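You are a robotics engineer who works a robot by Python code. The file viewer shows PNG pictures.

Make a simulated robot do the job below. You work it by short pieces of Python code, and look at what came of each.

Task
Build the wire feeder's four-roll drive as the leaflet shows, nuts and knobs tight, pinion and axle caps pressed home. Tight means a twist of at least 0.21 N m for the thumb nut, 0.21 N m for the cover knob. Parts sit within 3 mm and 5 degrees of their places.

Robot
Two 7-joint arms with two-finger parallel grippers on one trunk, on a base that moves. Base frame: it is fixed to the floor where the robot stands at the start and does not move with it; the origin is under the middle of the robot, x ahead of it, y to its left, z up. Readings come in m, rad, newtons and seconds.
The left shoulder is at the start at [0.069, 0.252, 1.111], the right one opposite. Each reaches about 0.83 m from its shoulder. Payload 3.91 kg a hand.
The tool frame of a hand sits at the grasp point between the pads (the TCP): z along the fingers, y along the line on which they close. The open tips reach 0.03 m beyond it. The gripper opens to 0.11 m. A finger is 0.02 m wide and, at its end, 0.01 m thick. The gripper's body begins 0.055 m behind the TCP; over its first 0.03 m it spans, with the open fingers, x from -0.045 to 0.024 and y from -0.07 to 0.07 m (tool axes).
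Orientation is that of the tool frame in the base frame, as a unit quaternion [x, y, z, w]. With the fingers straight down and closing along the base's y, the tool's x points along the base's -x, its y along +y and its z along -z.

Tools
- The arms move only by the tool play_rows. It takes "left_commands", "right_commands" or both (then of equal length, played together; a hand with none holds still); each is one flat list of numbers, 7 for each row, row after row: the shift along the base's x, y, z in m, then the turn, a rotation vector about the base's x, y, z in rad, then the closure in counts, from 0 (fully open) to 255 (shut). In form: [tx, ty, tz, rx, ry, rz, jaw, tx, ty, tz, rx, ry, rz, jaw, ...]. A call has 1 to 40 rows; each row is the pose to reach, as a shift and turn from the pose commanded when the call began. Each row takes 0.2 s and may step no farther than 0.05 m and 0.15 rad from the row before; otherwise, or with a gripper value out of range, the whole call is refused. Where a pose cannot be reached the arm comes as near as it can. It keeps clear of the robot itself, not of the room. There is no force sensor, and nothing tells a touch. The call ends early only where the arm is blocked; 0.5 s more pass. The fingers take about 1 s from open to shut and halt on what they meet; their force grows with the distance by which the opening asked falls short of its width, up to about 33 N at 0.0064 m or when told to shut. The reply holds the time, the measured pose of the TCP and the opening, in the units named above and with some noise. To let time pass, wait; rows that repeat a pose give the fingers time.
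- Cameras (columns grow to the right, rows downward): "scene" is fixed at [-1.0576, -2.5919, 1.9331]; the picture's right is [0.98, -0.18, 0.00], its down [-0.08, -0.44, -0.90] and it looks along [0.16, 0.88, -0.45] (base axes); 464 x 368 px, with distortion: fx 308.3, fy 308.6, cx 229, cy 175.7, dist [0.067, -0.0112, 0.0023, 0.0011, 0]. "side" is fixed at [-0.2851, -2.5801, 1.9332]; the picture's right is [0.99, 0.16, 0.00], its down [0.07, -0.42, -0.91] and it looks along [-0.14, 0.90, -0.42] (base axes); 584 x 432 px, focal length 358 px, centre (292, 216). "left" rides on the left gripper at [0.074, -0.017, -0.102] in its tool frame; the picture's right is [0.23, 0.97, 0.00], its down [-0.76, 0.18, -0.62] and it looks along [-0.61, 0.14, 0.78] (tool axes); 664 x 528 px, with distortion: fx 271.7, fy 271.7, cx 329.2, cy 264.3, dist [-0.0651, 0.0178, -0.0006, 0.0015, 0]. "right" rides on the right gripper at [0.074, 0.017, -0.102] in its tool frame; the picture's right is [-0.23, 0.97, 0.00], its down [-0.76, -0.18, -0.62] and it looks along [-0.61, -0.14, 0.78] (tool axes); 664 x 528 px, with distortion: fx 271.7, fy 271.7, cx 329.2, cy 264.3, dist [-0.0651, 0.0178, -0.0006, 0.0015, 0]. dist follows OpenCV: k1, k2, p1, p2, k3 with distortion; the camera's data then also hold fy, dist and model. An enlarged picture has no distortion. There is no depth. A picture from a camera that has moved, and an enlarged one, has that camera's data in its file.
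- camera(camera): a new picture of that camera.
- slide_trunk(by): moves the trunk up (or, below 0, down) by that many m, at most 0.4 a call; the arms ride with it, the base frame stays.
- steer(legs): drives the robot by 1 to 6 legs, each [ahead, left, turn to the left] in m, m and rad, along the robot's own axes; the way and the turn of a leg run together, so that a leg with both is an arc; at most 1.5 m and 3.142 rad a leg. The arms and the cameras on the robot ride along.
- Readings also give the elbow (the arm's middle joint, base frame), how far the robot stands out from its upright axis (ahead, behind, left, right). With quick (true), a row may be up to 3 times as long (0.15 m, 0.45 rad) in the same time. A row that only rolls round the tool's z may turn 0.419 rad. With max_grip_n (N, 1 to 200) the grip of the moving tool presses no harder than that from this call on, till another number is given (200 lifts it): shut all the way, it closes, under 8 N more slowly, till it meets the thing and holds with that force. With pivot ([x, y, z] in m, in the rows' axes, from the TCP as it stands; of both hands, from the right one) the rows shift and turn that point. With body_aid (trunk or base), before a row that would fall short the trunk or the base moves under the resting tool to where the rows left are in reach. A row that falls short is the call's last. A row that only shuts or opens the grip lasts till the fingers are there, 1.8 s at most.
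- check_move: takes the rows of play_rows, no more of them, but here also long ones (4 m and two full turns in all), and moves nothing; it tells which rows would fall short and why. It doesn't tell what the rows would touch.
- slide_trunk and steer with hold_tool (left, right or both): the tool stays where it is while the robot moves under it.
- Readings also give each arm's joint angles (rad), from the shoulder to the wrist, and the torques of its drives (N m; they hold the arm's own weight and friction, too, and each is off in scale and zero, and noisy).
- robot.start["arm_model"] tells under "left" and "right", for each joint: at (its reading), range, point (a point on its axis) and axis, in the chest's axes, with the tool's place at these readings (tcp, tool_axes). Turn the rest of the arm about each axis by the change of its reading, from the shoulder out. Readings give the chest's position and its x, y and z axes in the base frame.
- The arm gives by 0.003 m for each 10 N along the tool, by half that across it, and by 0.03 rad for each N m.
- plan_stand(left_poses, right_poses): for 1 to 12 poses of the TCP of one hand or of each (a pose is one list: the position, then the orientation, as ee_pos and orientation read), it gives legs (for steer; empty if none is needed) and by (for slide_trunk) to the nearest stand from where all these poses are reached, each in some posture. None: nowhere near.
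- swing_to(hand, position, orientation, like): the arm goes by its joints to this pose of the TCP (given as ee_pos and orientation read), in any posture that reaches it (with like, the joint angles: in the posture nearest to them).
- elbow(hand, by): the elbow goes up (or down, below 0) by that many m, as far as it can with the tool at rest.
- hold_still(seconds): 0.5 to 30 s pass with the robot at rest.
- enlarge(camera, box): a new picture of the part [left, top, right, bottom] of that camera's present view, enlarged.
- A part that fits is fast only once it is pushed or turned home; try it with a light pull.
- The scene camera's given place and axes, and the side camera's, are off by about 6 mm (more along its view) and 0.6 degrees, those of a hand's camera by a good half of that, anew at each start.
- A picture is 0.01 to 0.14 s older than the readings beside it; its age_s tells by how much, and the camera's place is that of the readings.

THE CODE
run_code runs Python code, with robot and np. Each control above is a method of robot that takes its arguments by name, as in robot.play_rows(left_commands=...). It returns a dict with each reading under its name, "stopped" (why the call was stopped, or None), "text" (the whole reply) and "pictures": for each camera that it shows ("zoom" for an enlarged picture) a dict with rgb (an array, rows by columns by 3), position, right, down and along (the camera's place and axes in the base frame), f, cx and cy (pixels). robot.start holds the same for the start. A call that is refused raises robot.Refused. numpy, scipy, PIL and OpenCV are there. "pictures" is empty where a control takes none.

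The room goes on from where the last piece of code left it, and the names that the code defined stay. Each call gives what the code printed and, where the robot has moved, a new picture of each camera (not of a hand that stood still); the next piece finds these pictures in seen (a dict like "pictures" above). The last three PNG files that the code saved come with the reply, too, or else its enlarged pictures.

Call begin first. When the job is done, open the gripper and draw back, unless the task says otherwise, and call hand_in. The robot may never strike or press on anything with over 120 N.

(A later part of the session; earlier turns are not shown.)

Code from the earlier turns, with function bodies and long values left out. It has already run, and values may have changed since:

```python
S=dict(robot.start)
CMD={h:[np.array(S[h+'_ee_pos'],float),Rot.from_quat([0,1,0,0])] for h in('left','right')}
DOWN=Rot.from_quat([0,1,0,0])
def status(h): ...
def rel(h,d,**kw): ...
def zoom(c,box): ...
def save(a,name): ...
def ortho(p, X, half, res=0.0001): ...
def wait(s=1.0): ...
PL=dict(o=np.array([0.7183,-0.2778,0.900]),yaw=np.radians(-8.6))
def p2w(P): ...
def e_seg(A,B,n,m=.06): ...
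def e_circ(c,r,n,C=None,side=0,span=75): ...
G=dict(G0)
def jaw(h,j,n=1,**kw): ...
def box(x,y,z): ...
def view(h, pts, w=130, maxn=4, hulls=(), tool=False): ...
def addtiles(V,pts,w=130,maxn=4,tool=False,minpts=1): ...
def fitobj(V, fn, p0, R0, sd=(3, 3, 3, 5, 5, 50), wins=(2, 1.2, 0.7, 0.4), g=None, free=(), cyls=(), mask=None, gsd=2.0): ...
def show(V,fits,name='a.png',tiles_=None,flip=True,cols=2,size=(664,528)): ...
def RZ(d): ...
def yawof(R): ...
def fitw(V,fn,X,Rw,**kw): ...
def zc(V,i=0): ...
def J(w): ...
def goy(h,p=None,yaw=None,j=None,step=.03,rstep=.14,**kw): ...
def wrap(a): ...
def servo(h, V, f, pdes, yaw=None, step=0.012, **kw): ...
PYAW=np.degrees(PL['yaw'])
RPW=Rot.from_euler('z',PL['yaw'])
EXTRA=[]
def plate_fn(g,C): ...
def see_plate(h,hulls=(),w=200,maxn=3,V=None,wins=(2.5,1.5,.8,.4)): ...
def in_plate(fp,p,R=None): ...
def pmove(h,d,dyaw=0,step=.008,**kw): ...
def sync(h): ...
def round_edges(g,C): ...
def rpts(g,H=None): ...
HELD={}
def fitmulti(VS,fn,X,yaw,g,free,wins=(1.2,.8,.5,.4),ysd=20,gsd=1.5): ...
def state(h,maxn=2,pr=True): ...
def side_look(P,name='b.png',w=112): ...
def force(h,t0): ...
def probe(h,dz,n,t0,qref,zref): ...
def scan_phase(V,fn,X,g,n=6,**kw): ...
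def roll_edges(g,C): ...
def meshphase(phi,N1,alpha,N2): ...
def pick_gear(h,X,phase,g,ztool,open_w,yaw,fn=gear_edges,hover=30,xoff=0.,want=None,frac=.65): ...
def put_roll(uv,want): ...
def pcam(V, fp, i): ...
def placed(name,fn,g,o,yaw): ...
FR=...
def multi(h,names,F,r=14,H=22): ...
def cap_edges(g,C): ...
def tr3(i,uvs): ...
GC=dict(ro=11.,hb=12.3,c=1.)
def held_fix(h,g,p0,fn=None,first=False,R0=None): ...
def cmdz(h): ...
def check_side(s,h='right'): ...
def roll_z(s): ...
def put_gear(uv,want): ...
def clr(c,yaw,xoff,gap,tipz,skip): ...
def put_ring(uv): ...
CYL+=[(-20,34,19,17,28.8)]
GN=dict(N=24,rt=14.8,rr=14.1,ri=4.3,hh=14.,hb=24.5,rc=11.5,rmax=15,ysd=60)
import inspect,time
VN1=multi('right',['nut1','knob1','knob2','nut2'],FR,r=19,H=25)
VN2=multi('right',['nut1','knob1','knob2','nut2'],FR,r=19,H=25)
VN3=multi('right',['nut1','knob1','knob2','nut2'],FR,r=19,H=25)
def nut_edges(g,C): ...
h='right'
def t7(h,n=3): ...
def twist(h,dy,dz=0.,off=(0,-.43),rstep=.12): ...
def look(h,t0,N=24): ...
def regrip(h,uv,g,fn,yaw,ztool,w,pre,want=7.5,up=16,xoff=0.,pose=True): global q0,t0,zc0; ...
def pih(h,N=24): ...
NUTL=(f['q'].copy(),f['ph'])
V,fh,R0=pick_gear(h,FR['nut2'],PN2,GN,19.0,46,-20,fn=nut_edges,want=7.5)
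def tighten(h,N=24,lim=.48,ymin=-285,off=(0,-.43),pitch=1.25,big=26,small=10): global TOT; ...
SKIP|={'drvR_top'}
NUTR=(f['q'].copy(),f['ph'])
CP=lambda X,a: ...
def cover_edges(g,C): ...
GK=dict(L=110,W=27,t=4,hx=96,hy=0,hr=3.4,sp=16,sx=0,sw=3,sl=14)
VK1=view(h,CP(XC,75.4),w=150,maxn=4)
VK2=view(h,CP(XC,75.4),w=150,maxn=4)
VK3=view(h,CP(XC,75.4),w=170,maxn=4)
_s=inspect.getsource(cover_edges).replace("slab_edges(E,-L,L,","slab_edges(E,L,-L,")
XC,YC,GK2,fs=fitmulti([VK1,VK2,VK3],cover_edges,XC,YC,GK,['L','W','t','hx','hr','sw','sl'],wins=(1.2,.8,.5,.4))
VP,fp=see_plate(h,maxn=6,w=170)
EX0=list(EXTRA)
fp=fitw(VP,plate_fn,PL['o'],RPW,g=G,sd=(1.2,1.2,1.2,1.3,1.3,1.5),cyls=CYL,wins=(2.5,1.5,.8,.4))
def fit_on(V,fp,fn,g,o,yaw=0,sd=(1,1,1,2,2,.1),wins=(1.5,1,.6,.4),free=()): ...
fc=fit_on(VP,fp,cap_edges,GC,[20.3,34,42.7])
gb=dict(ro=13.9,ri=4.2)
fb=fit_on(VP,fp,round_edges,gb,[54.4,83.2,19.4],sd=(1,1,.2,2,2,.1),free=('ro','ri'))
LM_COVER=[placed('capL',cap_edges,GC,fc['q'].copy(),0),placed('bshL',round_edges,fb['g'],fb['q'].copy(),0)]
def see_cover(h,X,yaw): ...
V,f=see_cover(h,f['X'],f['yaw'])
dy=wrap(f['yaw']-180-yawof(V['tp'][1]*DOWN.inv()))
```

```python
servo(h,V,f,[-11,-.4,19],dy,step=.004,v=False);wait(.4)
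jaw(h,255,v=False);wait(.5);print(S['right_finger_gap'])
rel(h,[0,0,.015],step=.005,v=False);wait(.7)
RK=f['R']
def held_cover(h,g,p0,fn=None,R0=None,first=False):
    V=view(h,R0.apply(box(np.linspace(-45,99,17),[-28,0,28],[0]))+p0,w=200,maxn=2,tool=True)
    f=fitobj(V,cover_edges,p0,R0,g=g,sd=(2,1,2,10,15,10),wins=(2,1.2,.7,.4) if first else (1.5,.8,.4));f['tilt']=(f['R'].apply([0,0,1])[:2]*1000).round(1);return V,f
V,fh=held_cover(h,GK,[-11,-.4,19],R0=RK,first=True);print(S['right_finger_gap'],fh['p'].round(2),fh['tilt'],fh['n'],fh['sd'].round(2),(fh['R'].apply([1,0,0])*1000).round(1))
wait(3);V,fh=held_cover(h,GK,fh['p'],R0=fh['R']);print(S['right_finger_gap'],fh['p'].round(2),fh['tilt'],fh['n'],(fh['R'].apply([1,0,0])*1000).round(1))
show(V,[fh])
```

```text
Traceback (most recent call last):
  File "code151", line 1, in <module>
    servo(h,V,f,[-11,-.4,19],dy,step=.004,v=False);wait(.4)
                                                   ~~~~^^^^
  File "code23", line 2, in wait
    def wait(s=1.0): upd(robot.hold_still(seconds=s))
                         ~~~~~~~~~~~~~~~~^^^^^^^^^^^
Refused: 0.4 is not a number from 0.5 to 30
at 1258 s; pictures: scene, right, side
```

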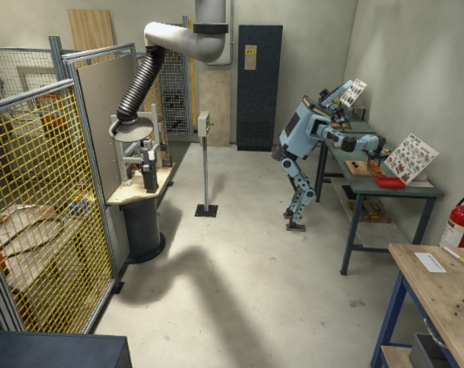

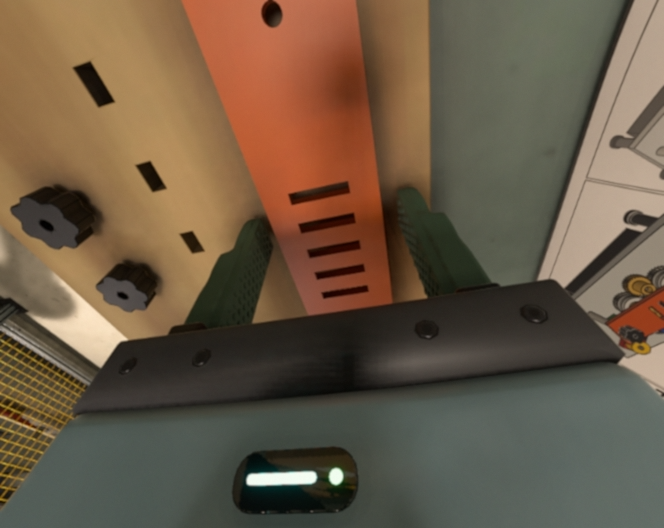

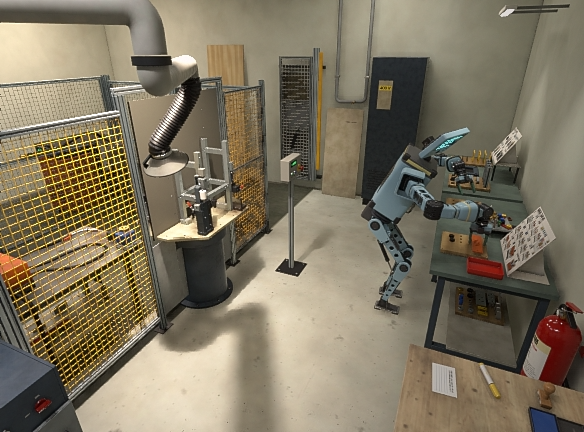

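```python
jaw(h,255,v=False);wait(.5);print(S['right_finger_gap'])
rel(h,[0,0,.015],step=.005,v=False);wait(.7)
RK=f['R']
def held_cover(h,g,p0,fn=None,R0=None,first=False):
    V=view(h,R0.apply(box(np.linspace(-45,99,17),[-28,0,28],[0]))+p0,w=200,maxn=2,tool=True)
    f=fitobj(V,cover_edges,p0,R0,g=g,sd=(2,1,2,10,15,10),wins=(2,1.2,.7,.4) if first else (1.5,.8,.4));f['tilt']=(f['R'].apply([0,0,1])[:2]*1000).round(1);return V,f
V,fh=held_cover(h,GK,[-11,-.4,19],R0=RK,first=True);print(S['right_finger_gap'],fh['p'].round(2),fh['tilt'],fh['n'],fh['sd'].round(2),(fh['R'].apply([1,0,0])*1000).round(1))
wait(3);V,fh=held_cover(h,GK,fh['p'],R0=fh['R']);print(S['right_finger_gap'],fh['p'].round(2),fh['tilt'],fh['n'],(fh['R'].apply([1,0,0])*1000).round(1))
show(V,[fh])
```

```text
0.0536
0.0536 [-10.53  -0.51  18.89] [3.1 3.9] (106, 106) [0.07 0.05 0.11 6.   2.43 0.76] [1000.    -1.9    3.1]
0.0536 [-10.53  -0.51  18.92] [3.2 4. ] (101, 101) [1000.    -2.     3.2]
at 1264 s; pictures: scene, right, side, a.png
```

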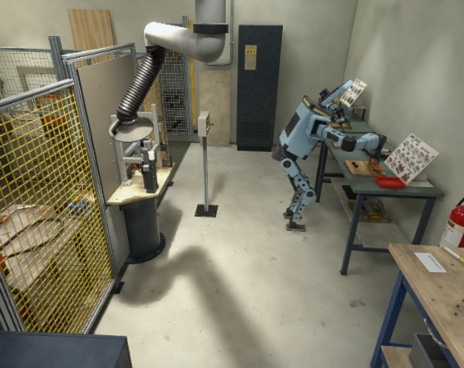

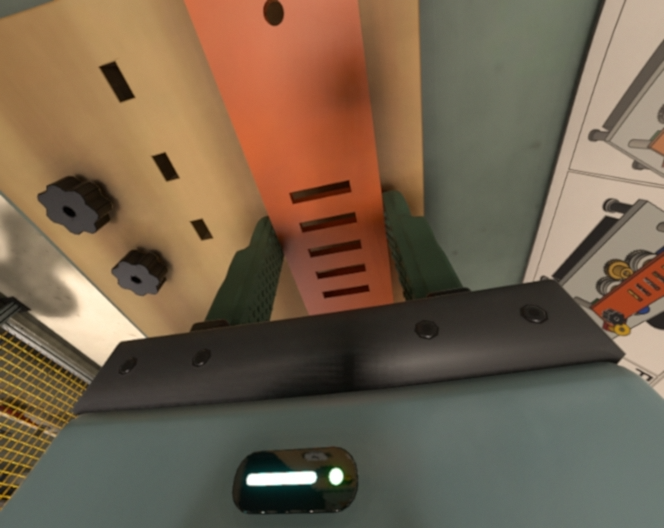

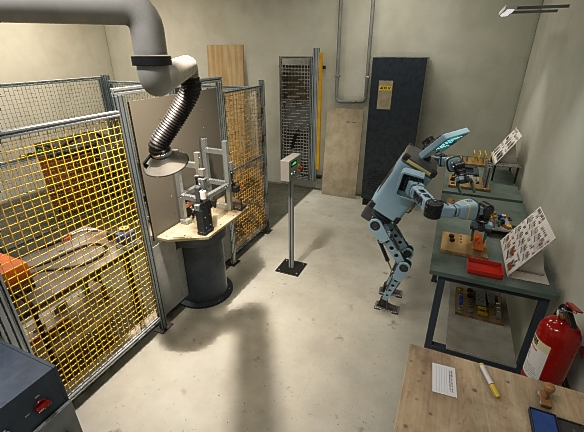

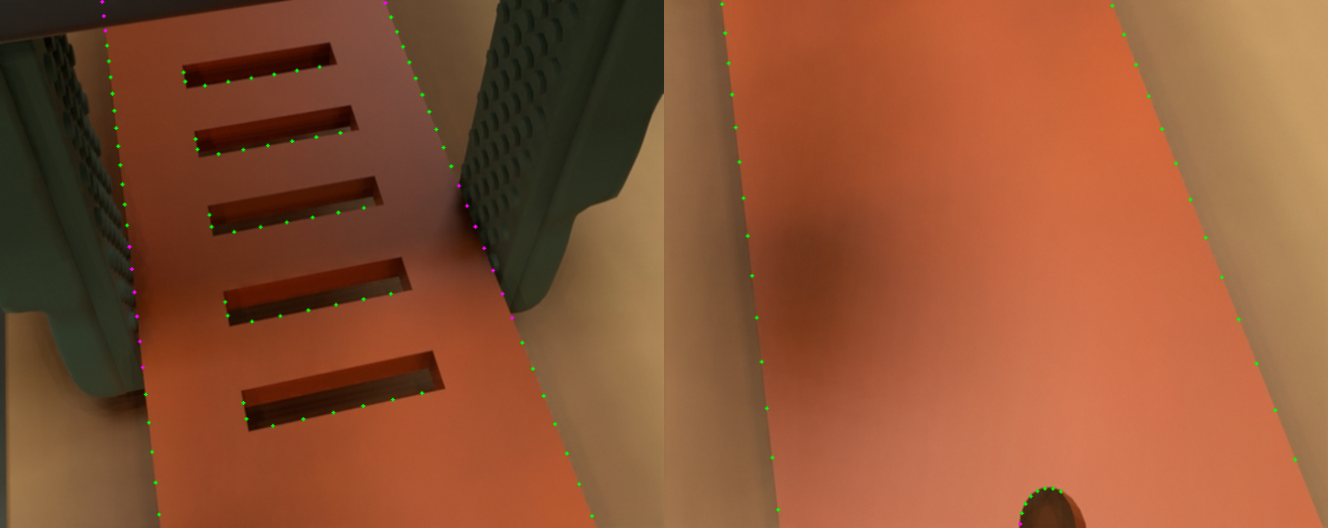

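```python
def held_cover(h,g,p0,fn=None,R0=None,first=False):
    V=view(h,np.zeros((0,3)),tool=True,maxn=0);V['z'].append(zoom(h,[216,0,328,89]))
    addtiles(V,R0.apply(box(np.linspace(-45,80,17),[-28,0,28],[0]))+p0,200,2,tool=True)
    f=fitobj(V,cover_edges,p0,R0,g=g,sd=(1,1,1,6,8,5),wins=(2,1.2,.7,.4) if first else (1.5,.8,.4));f['tilt']=(f['R'].apply([0,0,1])[:2]*1000).round(1);return V,f
HELD[h]=dict(g=GK,f=fh,H=6,fn=cover_edges,R0=fh['R'],see=held_cover,hull=[box([-113,113],[-28,28],[0,-6])])
def cstate(h):
    q=state(h,3);H=HELD[h];Rq=H['Rq'];a=q+Rq.apply([96,0,0]);b=q+Rq.apply([-96,0,0]);H['a'],H['b']=a,b;H['ye']=yawof(Rq)-90
    print('   left hole',(a-[-29.96,96.01,0]).round(2),'right hole',(b-[-29.96,-96.01,0]).round(2),'yaw err',round(H['ye'],3),'plate sd',H['fp']['sd'].round(2));return q
p=CMD[h][0];goy(h,[p[0],p[1],1.045],None,step=.02,v=False);goy(h,[0.58,-0.38,1.045],PYAW-90,step=.02,v=False)
goy(h,p2w([-30,10.5,146]),PYAW-90,step=.02,v=False);goy(h,p2w([-30,10.5,119]),PYAW-90,step=.01,v=False);wait(.8);sync(h)
q=cstate(h);show(HELD[h]['V'],[HELD[h]['f'],HELD[h]['fp']],cols=3,size=(500,398));VL=side_look(box([-60,0],[-112,112],[60,95]),w=130)
```

```text
hand [-10.46  -0.51  19.1 ] [-0.7  5.8] (97, 104) | plate (106, 132) [0.1  0.07 0.28] [0.2 0.3 0.4] | bottom [-31.03  -0.08  94.81] tilt [ 7. -2.] yaw 90.0
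   left hole [-1.06 -0.09 95.01] right hole [-1.07 -0.07 94.6 ] yaw err -0.003 plate sd [0.1  0.07 0.28 1.18 1.05 0.74]
at 1273 s; pictures: scene, right, side, a.png, b.png
```

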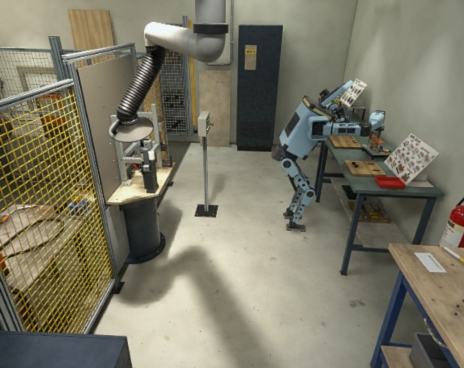

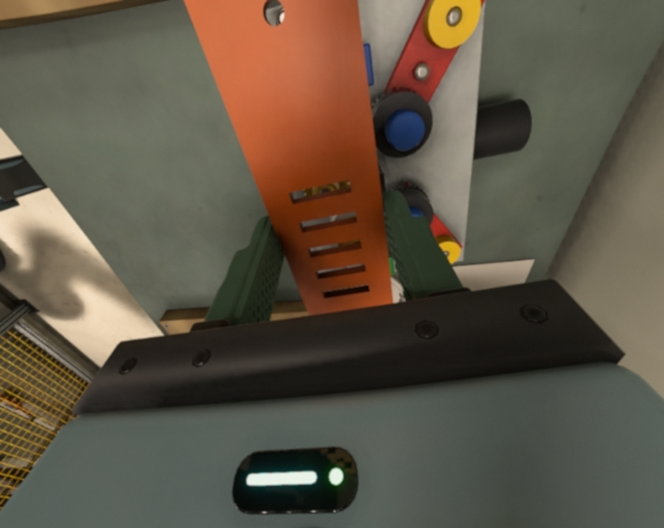

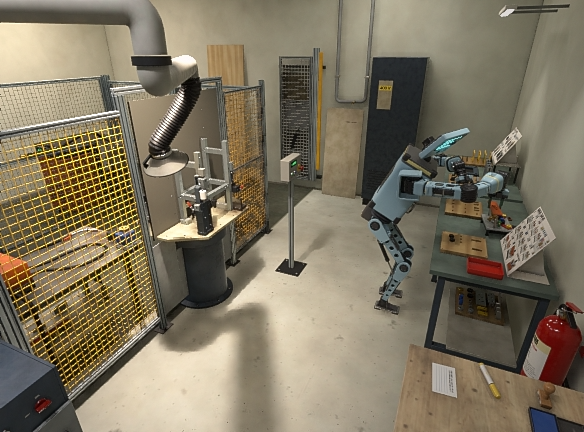

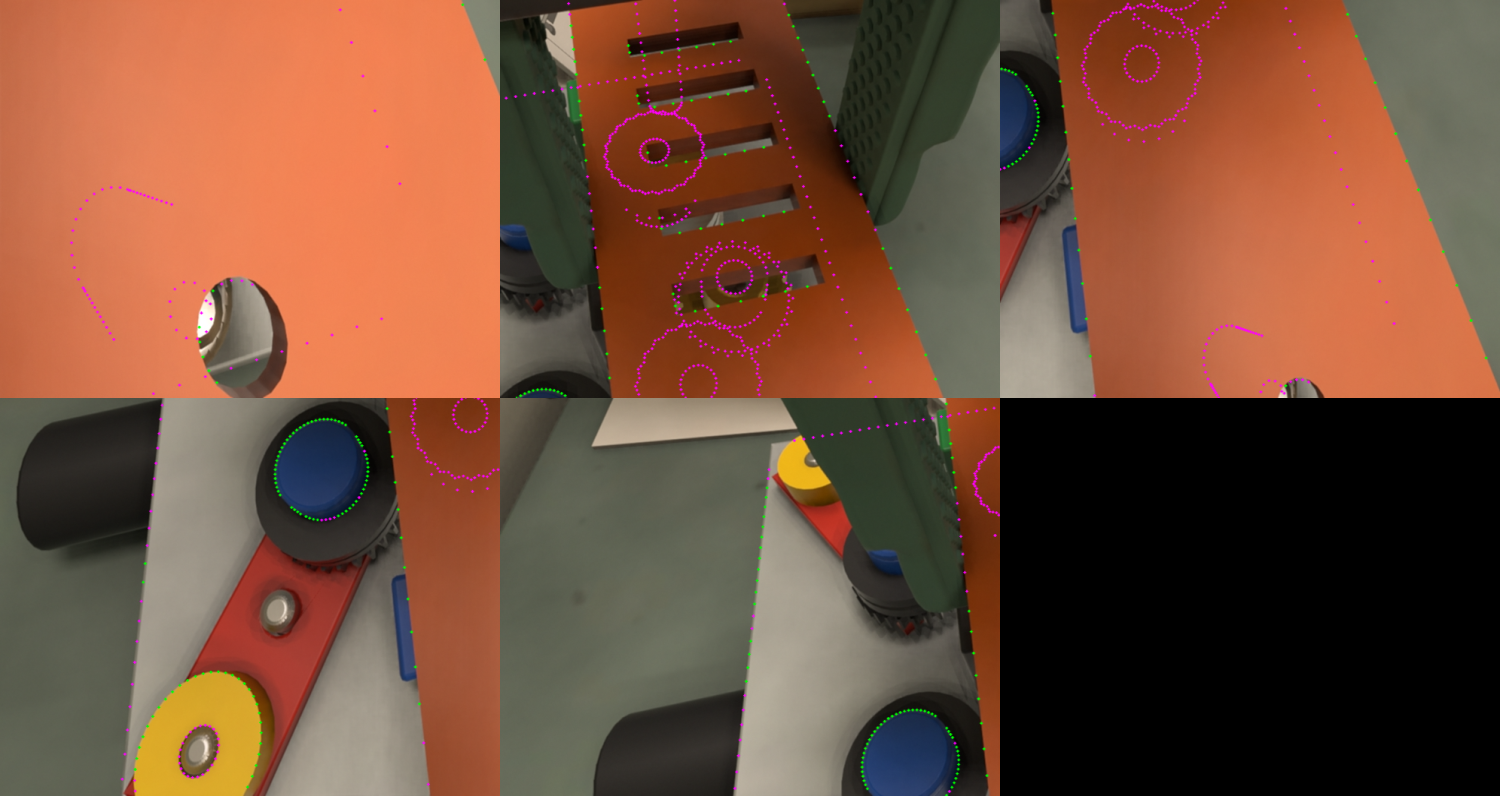

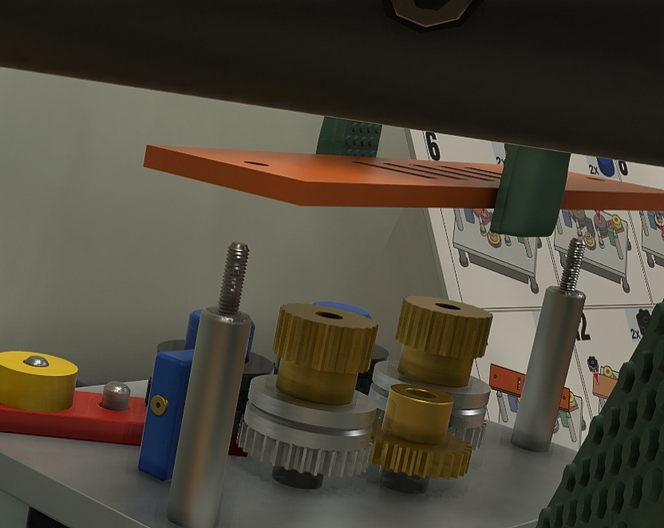

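```python
TC=np.array([-29.96,0,0.])
pmove(h,TC+[0,0,87]-q,step=.004,v=False);wait(.7);q=cstate(h)
pmove(h,TC+[0,0,82]-q,-HELD[h]['ye']*.7,step=.003,v=False);wait(.7);q=cstate(h)
def left_check(z):
    V=view('left',p2w(box([-58,-2],np.linspace(-112,112,5),[z,z+6])),w=112,maxn=2);addtiles(V,p2w(box([-38,-22],[96],[0,30,60,79])),112,1);addtiles(V,p2w(box([-38,-22],[-96],[0,30,60,79])),112,1)
    ex=list(EXTRA);EXTRA[:]=EX0
    try: fp=fitw(V,plate_fn,PL['o'],RPW,g=G,sd=(1.5,1.5,1.5,2,2,2),cyls=CYL,wins=(3,2,1,.6))
    finally: EXTRA[:]=ex
    f=fitobj(V,cover_edges,fp['R'].apply([-29.96,0,z+6])+fp['p'],fp['R']*RZ(90),g=GK,sd=(.7,1,1,8,5,5),wins=(2,1.2,.7,.5))
    q,Rq=in_plate(fp,f['p'],f['R']);print('left cam: plate',fp['n'],fp['x'].round(1),'cover',f['n'],f['sd'].round(2),'left hole',(q+Rq.apply([96,0,-6])-[-29.96,96.01,0]).round(2),'right hole',(q+Rq.apply([-96,0,-6])-[-29.96,-96.01,0]).round(2));return V,f,fp
VL,fL,fpL=left_check(q[2]);show(VL,[fL,fpL],'b.png');show(HELD[h]['V'],[HELD[h]['f'],HELD[h]['fp']],tiles_=[0])
```

```text
hand [-10.45  -0.5   19.07] [0.1 5.9] (93, 104) | plate (111, 126) [0.1  0.07 0.28] [-0.3  1.  -1. ] | bottom [-30.8   -0.12  87.26] tilt [ 7. -1.] yaw 90.0
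   left hole [-0.91 -0.13 87.4 ] right hole [-0.77 -0.11 87.12] yaw err 0.042 plate sd [0.1  0.07 0.28 1.17 1.02 0.74]
hand [-10.35  -0.49  18.85] [1.3 2.7] (90, 104) | plate (112, 126) [0.1  0.08 0.27] [ 0.2  0.8 -0.7] | bottom [-29.51   0.17  82.09] tilt [5. 0.] yaw 90.0
   left hole [ 0.41  0.16 82.07] right hole [ 0.49  0.18 82.12] yaw err 0.023 plate sd [0.1  0.08 0.27 1.15 1.02 0.75]
left cam: plate (318, 460) [ 1.3  1.6 -1.3 -1.3  2.2 -0.9] cover (127, 156) [0.62 0.41 0.08 1.32 0.52 2.81] left hole [ 0.37 -0.17 82.46] right hole [ 1.14 -0.15 82.11]
at 1276 s; pictures: scene, right, side, b.png, a.png
```

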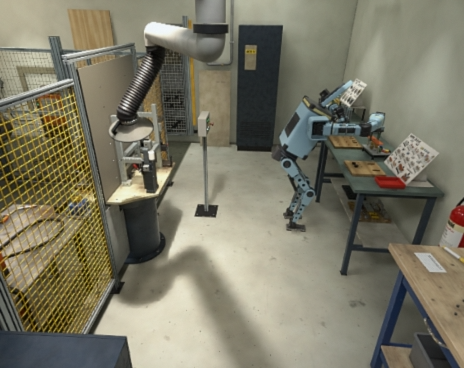

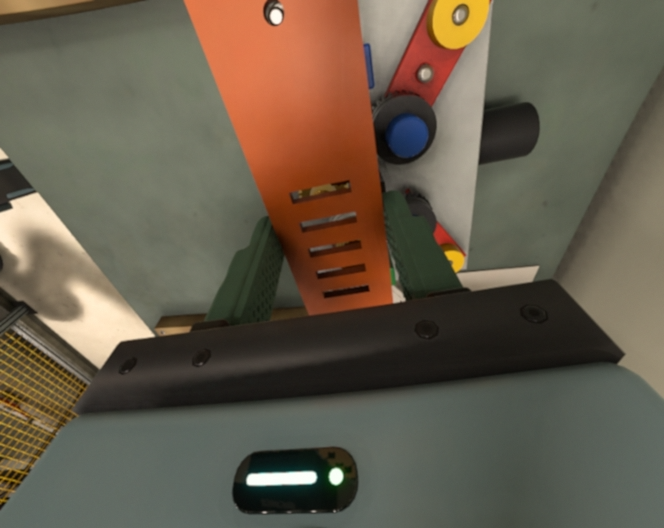

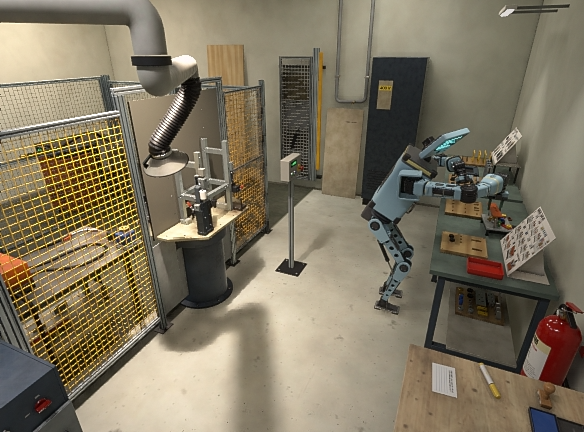

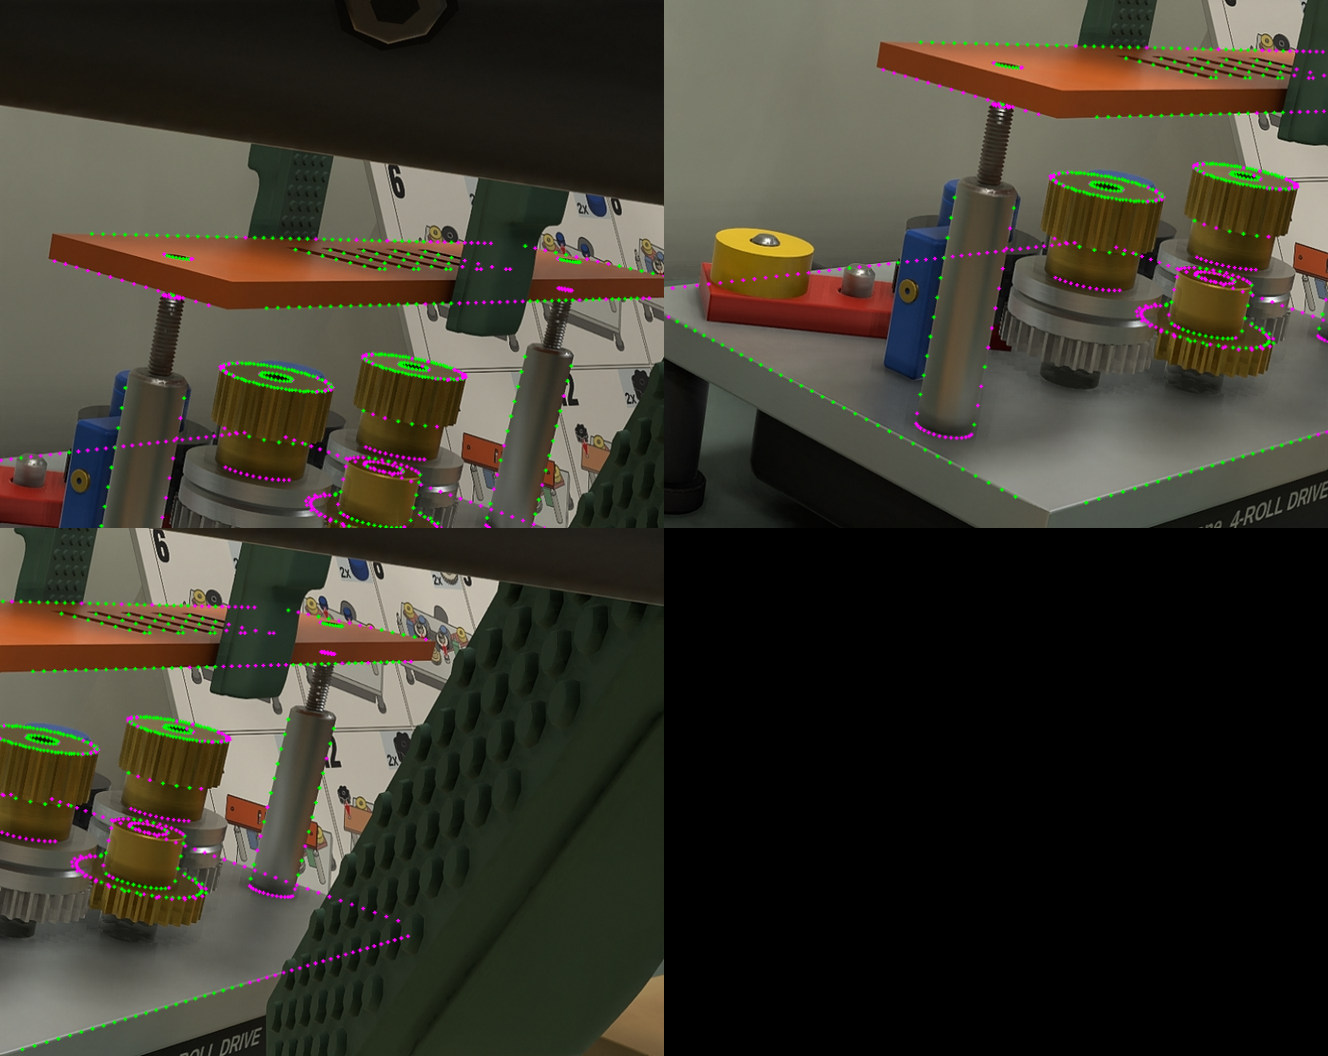

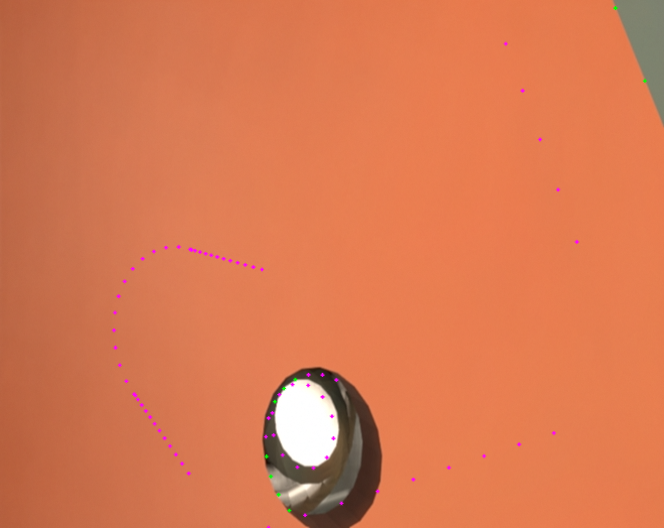

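```python
t0=t7(h,2).mean(0);q0=q[2];zc0=CMD[h][0][2]
pmove(h,[-.45,-.1,-2.4],-.03,step=.0012,v=False);wait(.6);q=cstate(h);print(force(h,t0))
for i in range(3):
    e=(TC-q)*[1,1,0];e=e*.6 if i==0 and np.linalg.norm(e)>.4 else e*0
    pmove(h,e+[0,0,-1.5],step=.0008,v=False);wait(.6);q=cstate(h);F=force(h,t0);print('cmd',round(q0+(CMD[h][0][2]-zc0)*1000,1),F)
    if F[2]<-1.5: break
VL,fL,fpL=left_check(q[2]);show(VL,[],'b.png',tiles_=[0]);show(HELD[h]['V'],[],tiles_=[0])
```

```text
hand [-10.37  -0.48  18.89] [0.8 2.8] (86, 101) | plate (115, 126) [0.1  0.07 0.27] [-0.4  0.3  0.2] | bottom [-30.34   0.06  79.68] tilt [4. 0.] yaw 90.0
   left hole [-0.42  0.05 79.68] right hole [-0.34  0.07 79.68] yaw err 0.023 plate sd [0.1  0.07 0.27 1.17 1.   0.75]
[0.  0.5 0.6]
hand [-10.48  -0.47  18.97] [2.1 4.7] (87, 102) | plate (117, 128) [0.1  0.07 0.26] [-1.2  0.8 -0.4] | bottom [-30.17   0.05  78.  ] tilt [7. 1.] yaw 90.1
   left hole [-0.3   0.04 77.87] right hole [-0.12  0.06 78.13] yaw err 0.054 plate sd [0.1  0.07 0.26 1.17 1.   0.74]
cmd 78.2 [-0.3 -0.1  0.4]
hand [-10.5   -0.47  18.98] [2.  4.9] (90, 102) | plate (113, 125) [0.1  0.08 0.27] [-0.2  0.3 -0.2] | bottom [-29.96  -0.09  76.68] tilt [6. 1.] yaw 90.0
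   left hole [-0.08 -0.1  76.57] right hole [ 0.08 -0.08 76.8 ] yaw err 0.049 plate sd [0.1  0.08 0.27 1.16 1.   0.74]
cmd 76.7 [-0.8 -0.3  0.5]
hand [-10.48  -0.47  18.96] [1.9 5. ] (90, 103) | plate (117, 129) [0.1  0.07 0.25] [-0.3  1.3  0. ] | bottom [-29.78  -0.08  75.58] tilt [7. 1.] yaw 90.0
   left hole [ 0.12 -0.09 75.52] right hole [ 0.25 -0.07 75.63] yaw err 0.04 plate sd [0.1  0.07 0.25 1.12 0.98 0.74]
cmd 75.2 [-0.3 -0.1  0.2]
left cam: plate (333, 457) [ 1.3  1.6 -1.4 -1.4  2.2 -0.7] cover (134, 155) [0.62 0.4  0.09 1.34 0.53 2.53] left hole [ 0.09 -0.26 76.17] right hole [ 0.79 -0.24 75.86]
at 1282 s; pictures: scene, right, side, b.png, a.png
```

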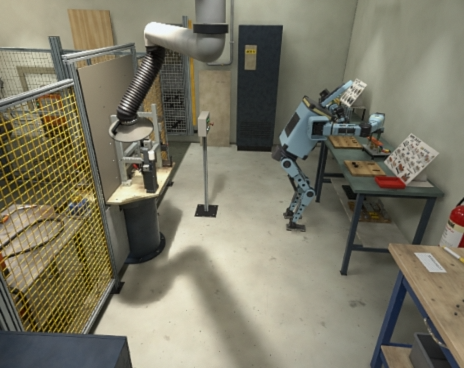

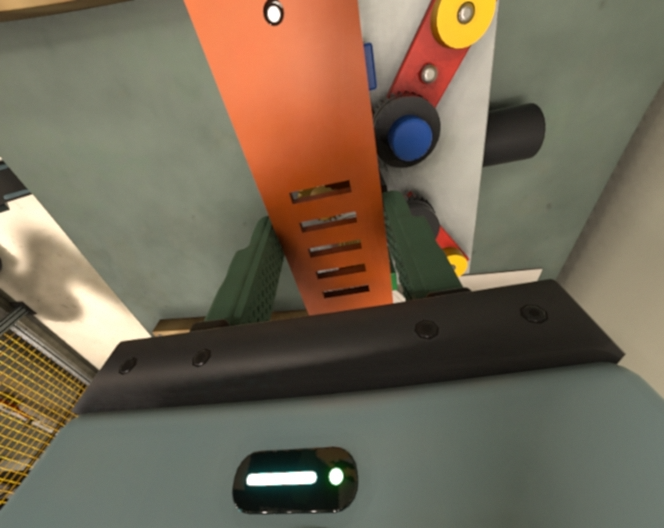

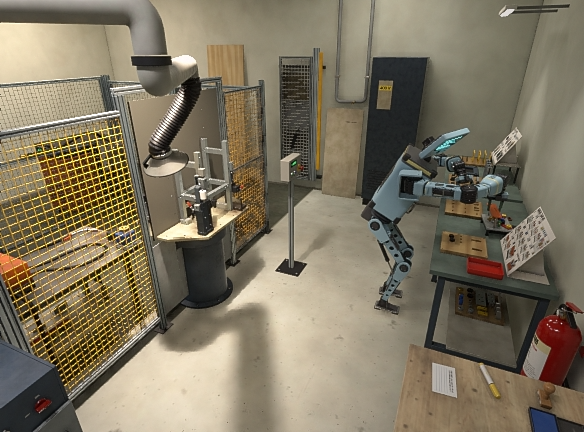

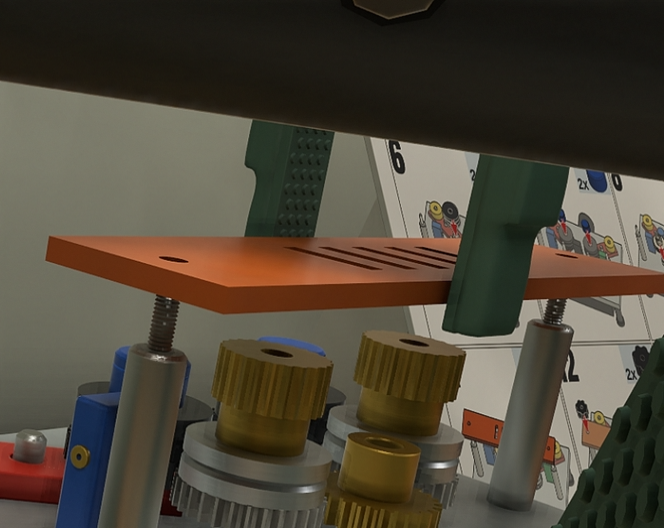

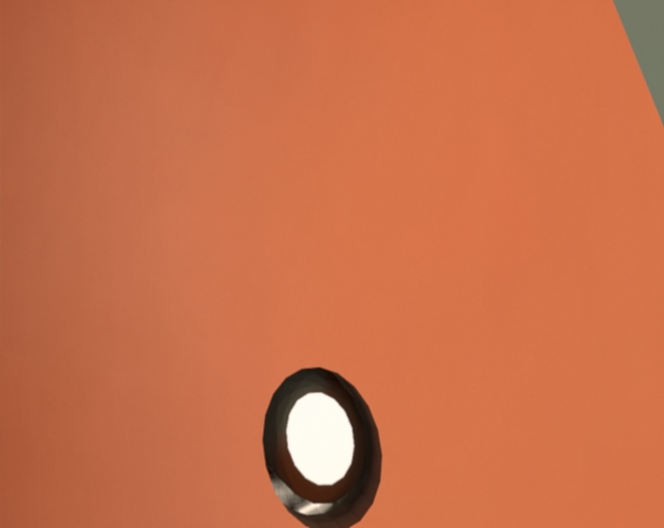

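```python
for dz in [-3.5,-3.5,-3.5,-3,-1.2,-1,-1,-1]:
    pmove(h,[0,0,dz],step=.0015,v=False);wait(.6)
    try: q=cstate(h)
    except AssertionError: q=HELD[h]['q'];print('poor',q)
    F=force(h,t0);print('cmd',round(q0+(CMD[h][0][2]-zc0)*1000,1),F)
    if F[2]<-1.8: break
VL,fL,fpL=left_check(q[2]);show(VL,[],'b.png',tiles_=[0,1]);
```

```text
hand [-10.49  -0.46  18.92] [2.1 4.7] (91, 104) | plate (114, 128) [0.1  0.08 0.25] [ 0.2  1.3 -0.1] | bottom [-29.5   -0.05  71.62] tilt [6. 1.] yaw 90.0
   left hole [ 0.39 -0.06 71.52] right hole [ 0.54 -0.04 71.73] yaw err 0.047 plate sd [0.1  0.08 0.25 1.09 1.   0.75]
cmd 71.7 [-0.5  0.2  0.3]
hand [-10.52  -0.46  18.96] [2.1 4.9] (90, 102) | plate (115, 128) [0.1  0.08 0.25] [ 0.4  1.4 -0.5] | bottom [-29.73  -0.5   68.  ] tilt [7. 1.] yaw 90.1
   left hole [ 0.11 -0.51 67.94] right hole [ 0.36 -0.49 68.05] yaw err 0.074 plate sd [0.1  0.08 0.25 1.13 1.   0.76]
cmd 68.2 [-0.3  0.3  0.4]
hand [-10.54  -0.47  18.99] [2.8 4.8] (92, 101) | plate (114, 128) [0.11 0.08 0.26] [ 0.3  0.8 -0.4] | bottom [-30.46  -0.49  64.62] tilt [7. 2.] yaw 90.1
   left hole [-0.61 -0.5  64.4 ] right hole [-0.38 -0.48 64.85] yaw err 0.07 plate sd [0.11 0.08 0.26 1.15 0.99 0.76]
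cmd 64.7 [-0.2  0.1  0.4]
hand [-10.53  -0.47  18.98] [2.6 4.2] (96, 102) | plate (116, 127) [0.09 0.08 0.22] [0.4 1.2 0.2] | bottom [-30.23  -0.6   61.78] tilt [6. 0.] yaw 90.1
   left hole [-0.46 -0.61 61.74] right hole [-0.09 -0.59 61.82] yaw err 0.11 plate sd [0.09 0.08 0.22 1.02 0.95 0.73]
cmd 61.7 [-0.5 -0.1  0.2]
hand [-10.55  -0.47  18.98] [2.8 4.9] (93, 103) | plate (116, 126) [0.1  0.08 0.23] [0.1 1.1 0.4] | bottom [-30.05  -0.69  60.54] tilt [7. 1.] yaw 90.1
   left hole [-0.25 -0.7  60.49] right hole [ 0.07 -0.68 60.59] yaw err 0.097 plate sd [0.1  0.08 0.23 1.05 0.97 0.74]
cmd 60.5 [-0.3  0.2  0.1]
hand [-10.52  -0.48  18.95] [2.1 4. ] (90, 103) | plate (115, 126) [0.09 0.08 0.22] [-0.2  0.5  0.2] | bottom [-29.93  -0.6   60.01] tilt [ 6. -1.] yaw 90.1
   left hole [-0.14 -0.61 60.11] right hole [ 0.2  -0.59 59.92] yaw err 0.101 plate sd [0.09 0.08 0.22 1.04 0.97 0.74]
cmd 59.5 [-0.2 -0.1 -1.5]
hand [-10.52  -0.48  18.95] [2. 4.] (89, 102) | plate (116, 126) [0.1  0.08 0.23] [-0.2  0.5  0.2] | bottom [-29.94  -0.59  60.02] tilt [ 5. -1.] yaw 90.1
   left hole [-0.15 -0.6  60.12] right hole [ 0.19 -0.58 59.92] yaw err 0.1 plate sd [0.1  0.08 0.23 1.06 0.97 0.76]
cmd 58.5 [-0.7  0.1 -3.2]
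left cam: plate (156, 299) [ 0.7  2.8 -0.8 -1.4 -0.3  1.1] cover (122, 151) [0.61 0.39 0.12 1.43 0.63 2.22] left hole [-0.45 -0.5  60.68] right hole [ 0.68 -0.47 59.97]
at 1291 s; pictures: scene, right, side, b.png
```

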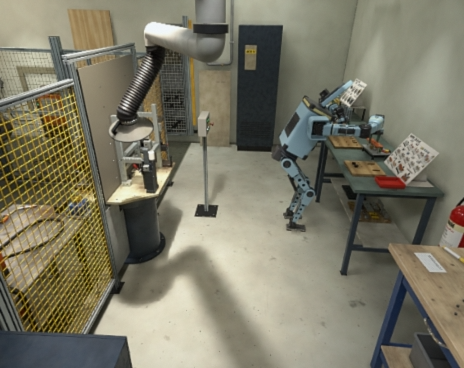

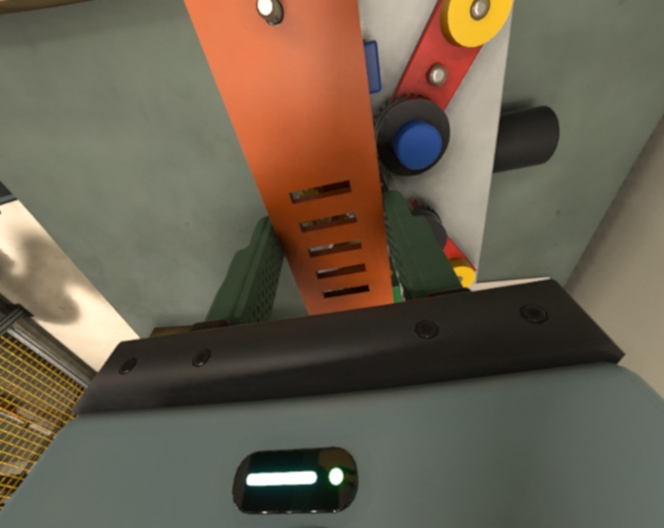

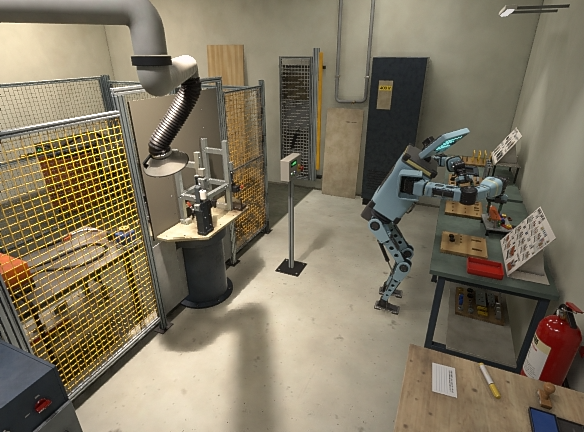

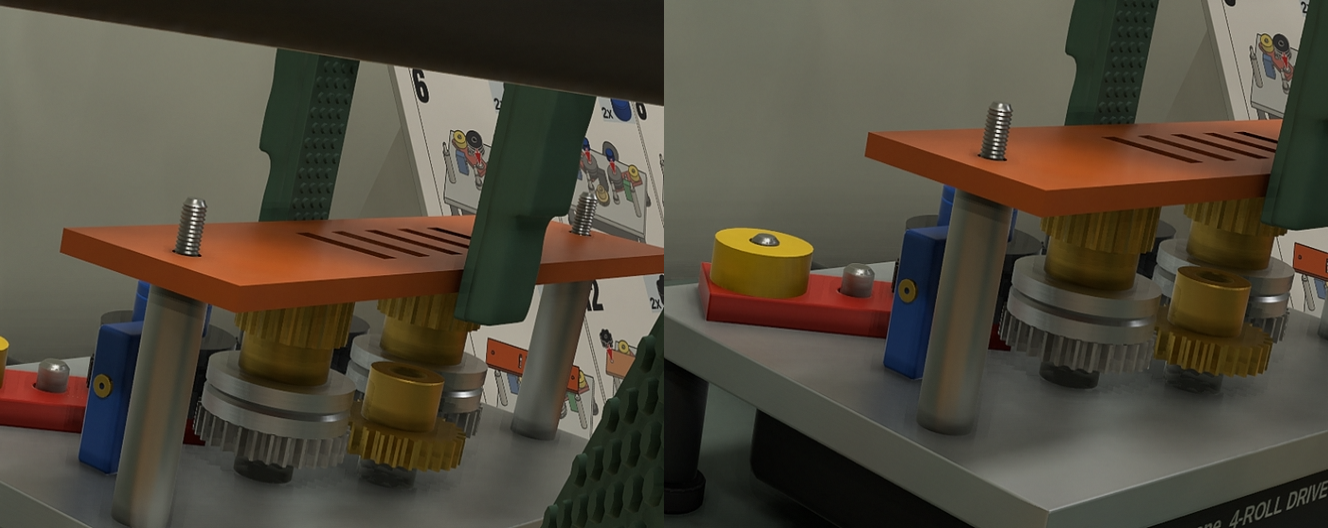

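```python
pmove(h,[0,0,1.2],v=False);jaw(h,J(64),2,v=False);wait(.5);pmove(h,[0,0,45],step=.008,v=False);wait(.5)
goy(h,p2w([0,0,150]),PYAW,0,v=False);wait(.8);sync(h)
ims=[ortho(zc(VN2,1),FR['knob1'],.022,.00007),ortho(zc(VN3,2),FR['knob2'],.022,.00007)];save(np.hstack(ims),'a.png')
VL=side_look(box([-60,0],[-112,112],[50,85]),w=130)
```

```text
at 1298 s; pictures: scene, right, side, a.png, b.png
```

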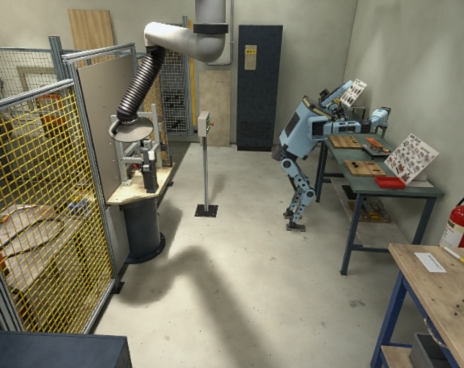

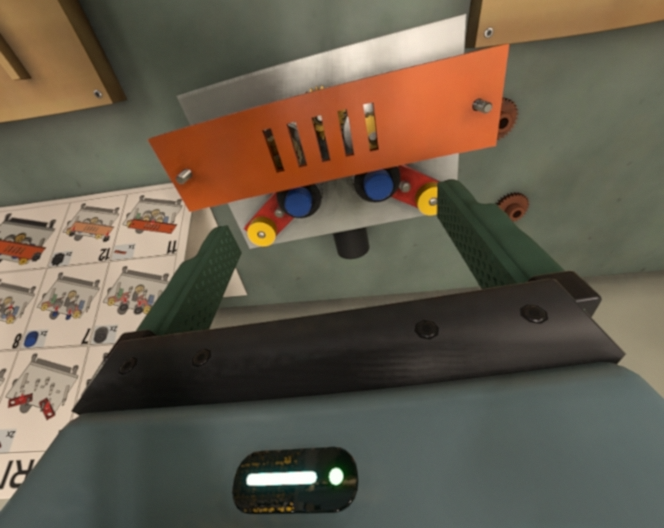

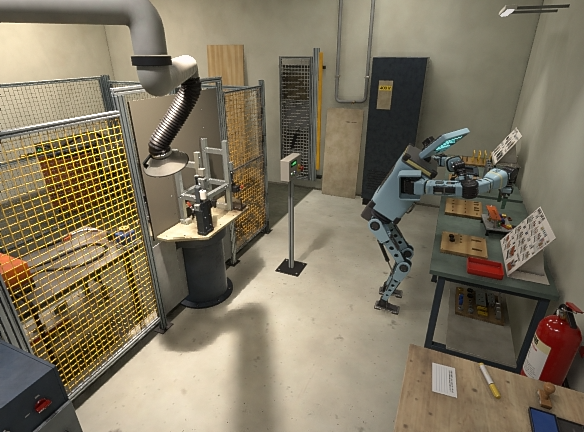

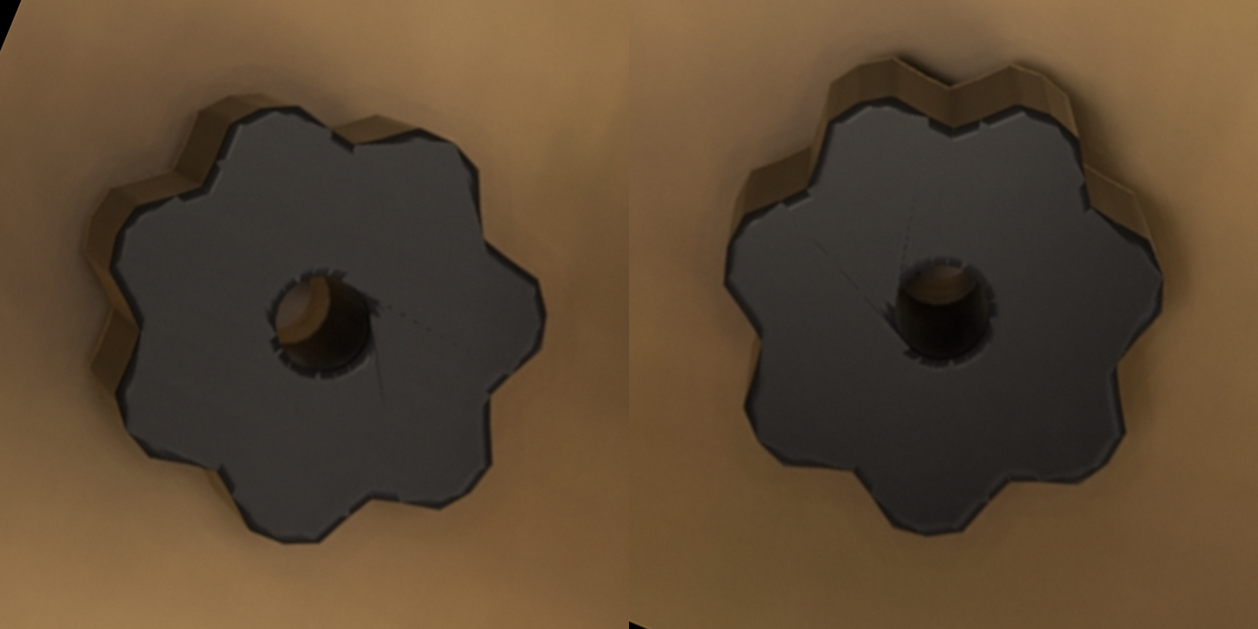

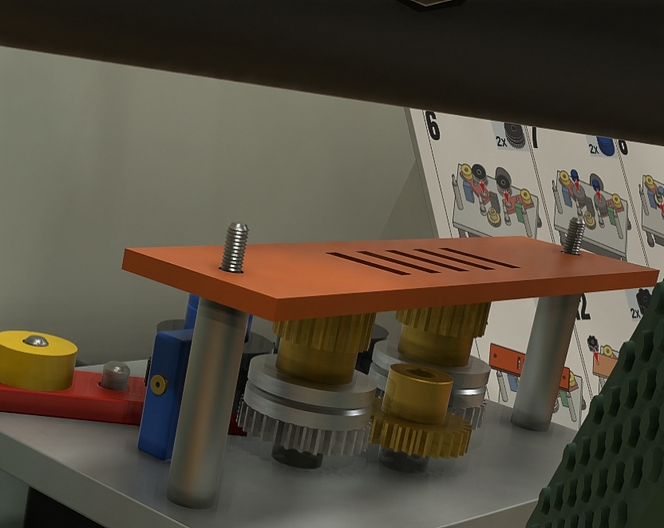

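```python
def knob_edges(g,C):
    E={'hole':e_circ([0,0,-.2],g['ri'],16)};pol=lambda r,a:np.array([r*np.cos(a),r*np.sin(a),0.]);far=C+[0,0,1e3];Pt=[];Tt=[];Pb=[];Tb=[]
    sa=g['sw']/15.3
    for k in range(7):
        a=k*2*np.pi/7;pts=[pol(g['rr'],a-np.pi/7),pol(g['rs'],a-sa),pol(g['rt'],a),pol(g['rs'],a+sa),pol(g['rr'],a+np.pi/7)]
        for i,n in enumerate((3,2,2,3)):
            P,T=e_seg(pts[i],pts[i+1],n,.25);nr=np.array([T[0,1],-T[0,0],0]);d=C-P.mean(0);fa=nr@d/max(np.hypot(d[0],d[1]),1)
            rad=P.mean(0)/np.linalg.norm(P.mean(0));fr=rad@d/max(np.hypot(d[0],d[1]),1)
            Pt.append(P-[0,0,.4] if (fa<-.05 and fr<.3) else P*0+far);Tt.append(T)
            Pb.append(P-[0,0,g['hh']-.4] if (fa>.1 and fr>.25) else P*0+far);Tb.append(T)
    E['top']=(np.vstack(Pt),np.vstack(Tt));E['low']=(np.vstack(Pb),np.vstack(Tb));return E
GS=dict(N=7,rt=15.7,rs=15.4,rr=12.8,sw=2.5,ri=3.6,hh=12,hb=22.8,rmax=16,ysd=60)
res=[]
for nm,a in(('knob1',-88),('knob2',176.4)):
    X,y,g,fs=fitmulti([VN1,VN2,VN3],knob_edges,FR[nm],a,GS,['rt','rs','rr','sw','ri','hh'],wins=(1.5,1,.7,.5,.4));res.append((X,y,g,fs))
ims=[np.hstack([show(V,[res[j][3][i]],None,[j+1],size=(500,398)) for i,V in enumerate([VN1,VN2,VN3])]) for j in(0,1)];save(np.vstack(ims),'a.png')
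```

```text
X [ 0.3956 -0.4792  0.8854] yaw -87.31 {'rt': (15.75, 0.12), 'rs': (15.4, 0.12), 'rr': (12.74, 0.11), 'sw': (2.43, 0.14), 'ri': (3.34, 0.05), 'hh': (13.35, 0.41)} [(68, 72), (70, 73), (74, 78)]
X [ 0.3872 -0.5308  0.8854] yaw 176.28 {'rt': (15.75, 0.12), 'rs': (15.42, 0.12), 'rr': (12.73, 0.11), 'sw': (2.42, 0.15), 'ri': (3.28, 0.05), 'hh': (12.69, 0.24)} [(68, 73), (69, 76), (62, 70)]
at 1298 s; pictures: a.png
```

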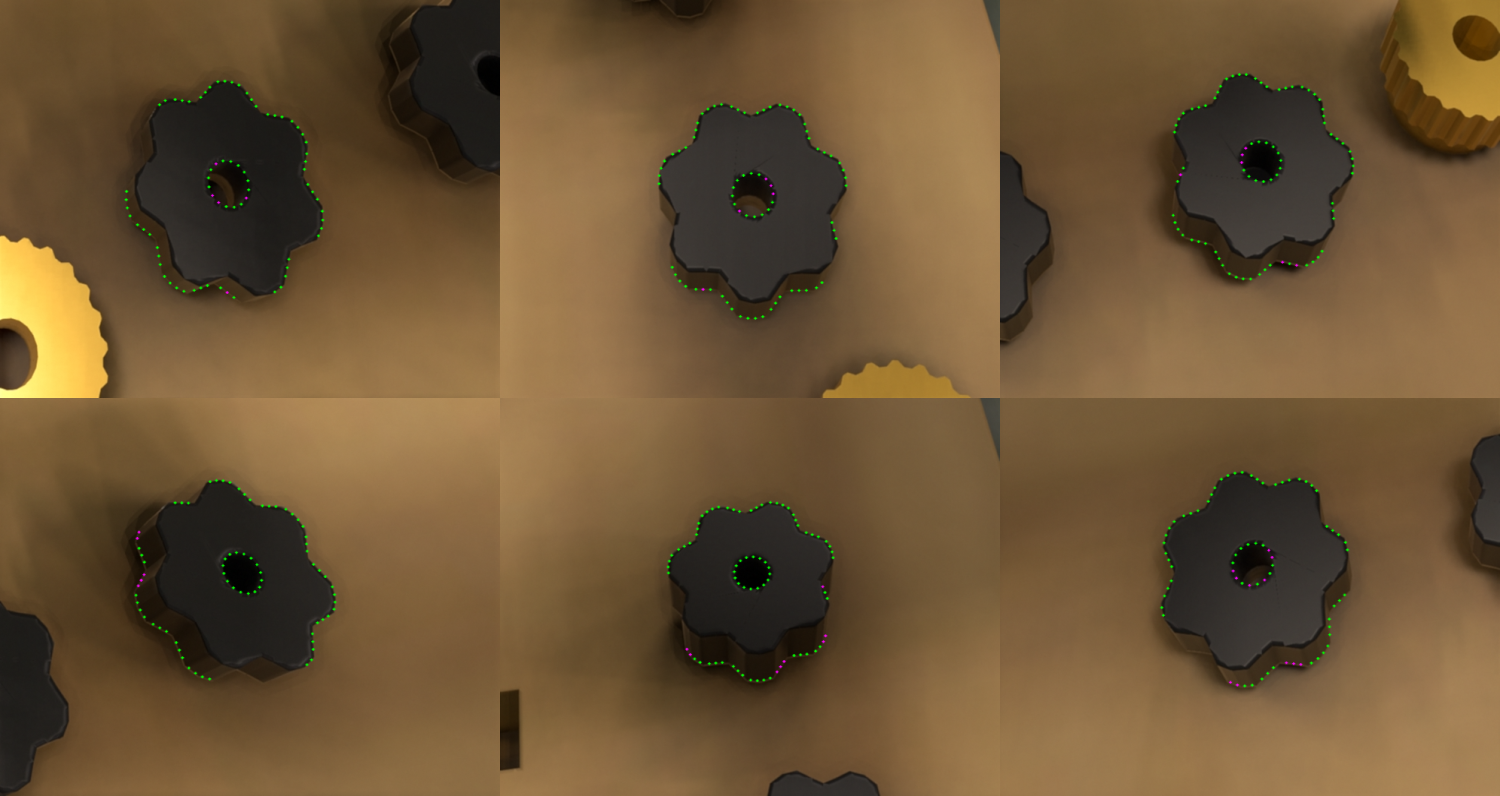

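```python
GS.update(rt=15.75,rs=15.41,rr=12.74,sw=2.43,ri=3.3,hh=12.9,hb=22)
FR['knob1'],PK1=res[0][0],res[0][1];FR['knob2'],PK2=res[1][0],res[1][1]
CYL+= [(-30,v,26,60.5,65.5) for v in np.arange(-88,89,11)]+[(-30+a,v,8,60.5,65.5) for a in(-18,18) for v in(-103,103)]
SKIP|={'postL_base','postR_base'}
def mark_cover(h):
    EXTRA[:]=[]
    V=view(h,p2w(box([-57,-30,-3],np.linspace(-112,112,9),[66])),w=150,maxn=4);V,fp=see_plate(h,V=V,maxn=3);print('plate',fp['n'],fp['x'].round(1),fp['sd'].round(2))
    f=fit_on(V,fp,cover_edges,GK,[-30,-.3,66],90,sd=(1,1,.5,2,2,5));return V,f,fp
V,f,fp=mark_cover(h);show(V,[f,fp],cols=3,size=(500,398))
```

```text
plate (95, 109) [ 1.2  0.1  0.8  0.7 -0.3 -1.5] [0.03 0.06 0.1  0.93 0.69 0.41]
[-29.8   -0.25  65.81] 90.02 (141, 151) {}
at 1298 s; pictures: a.png
```

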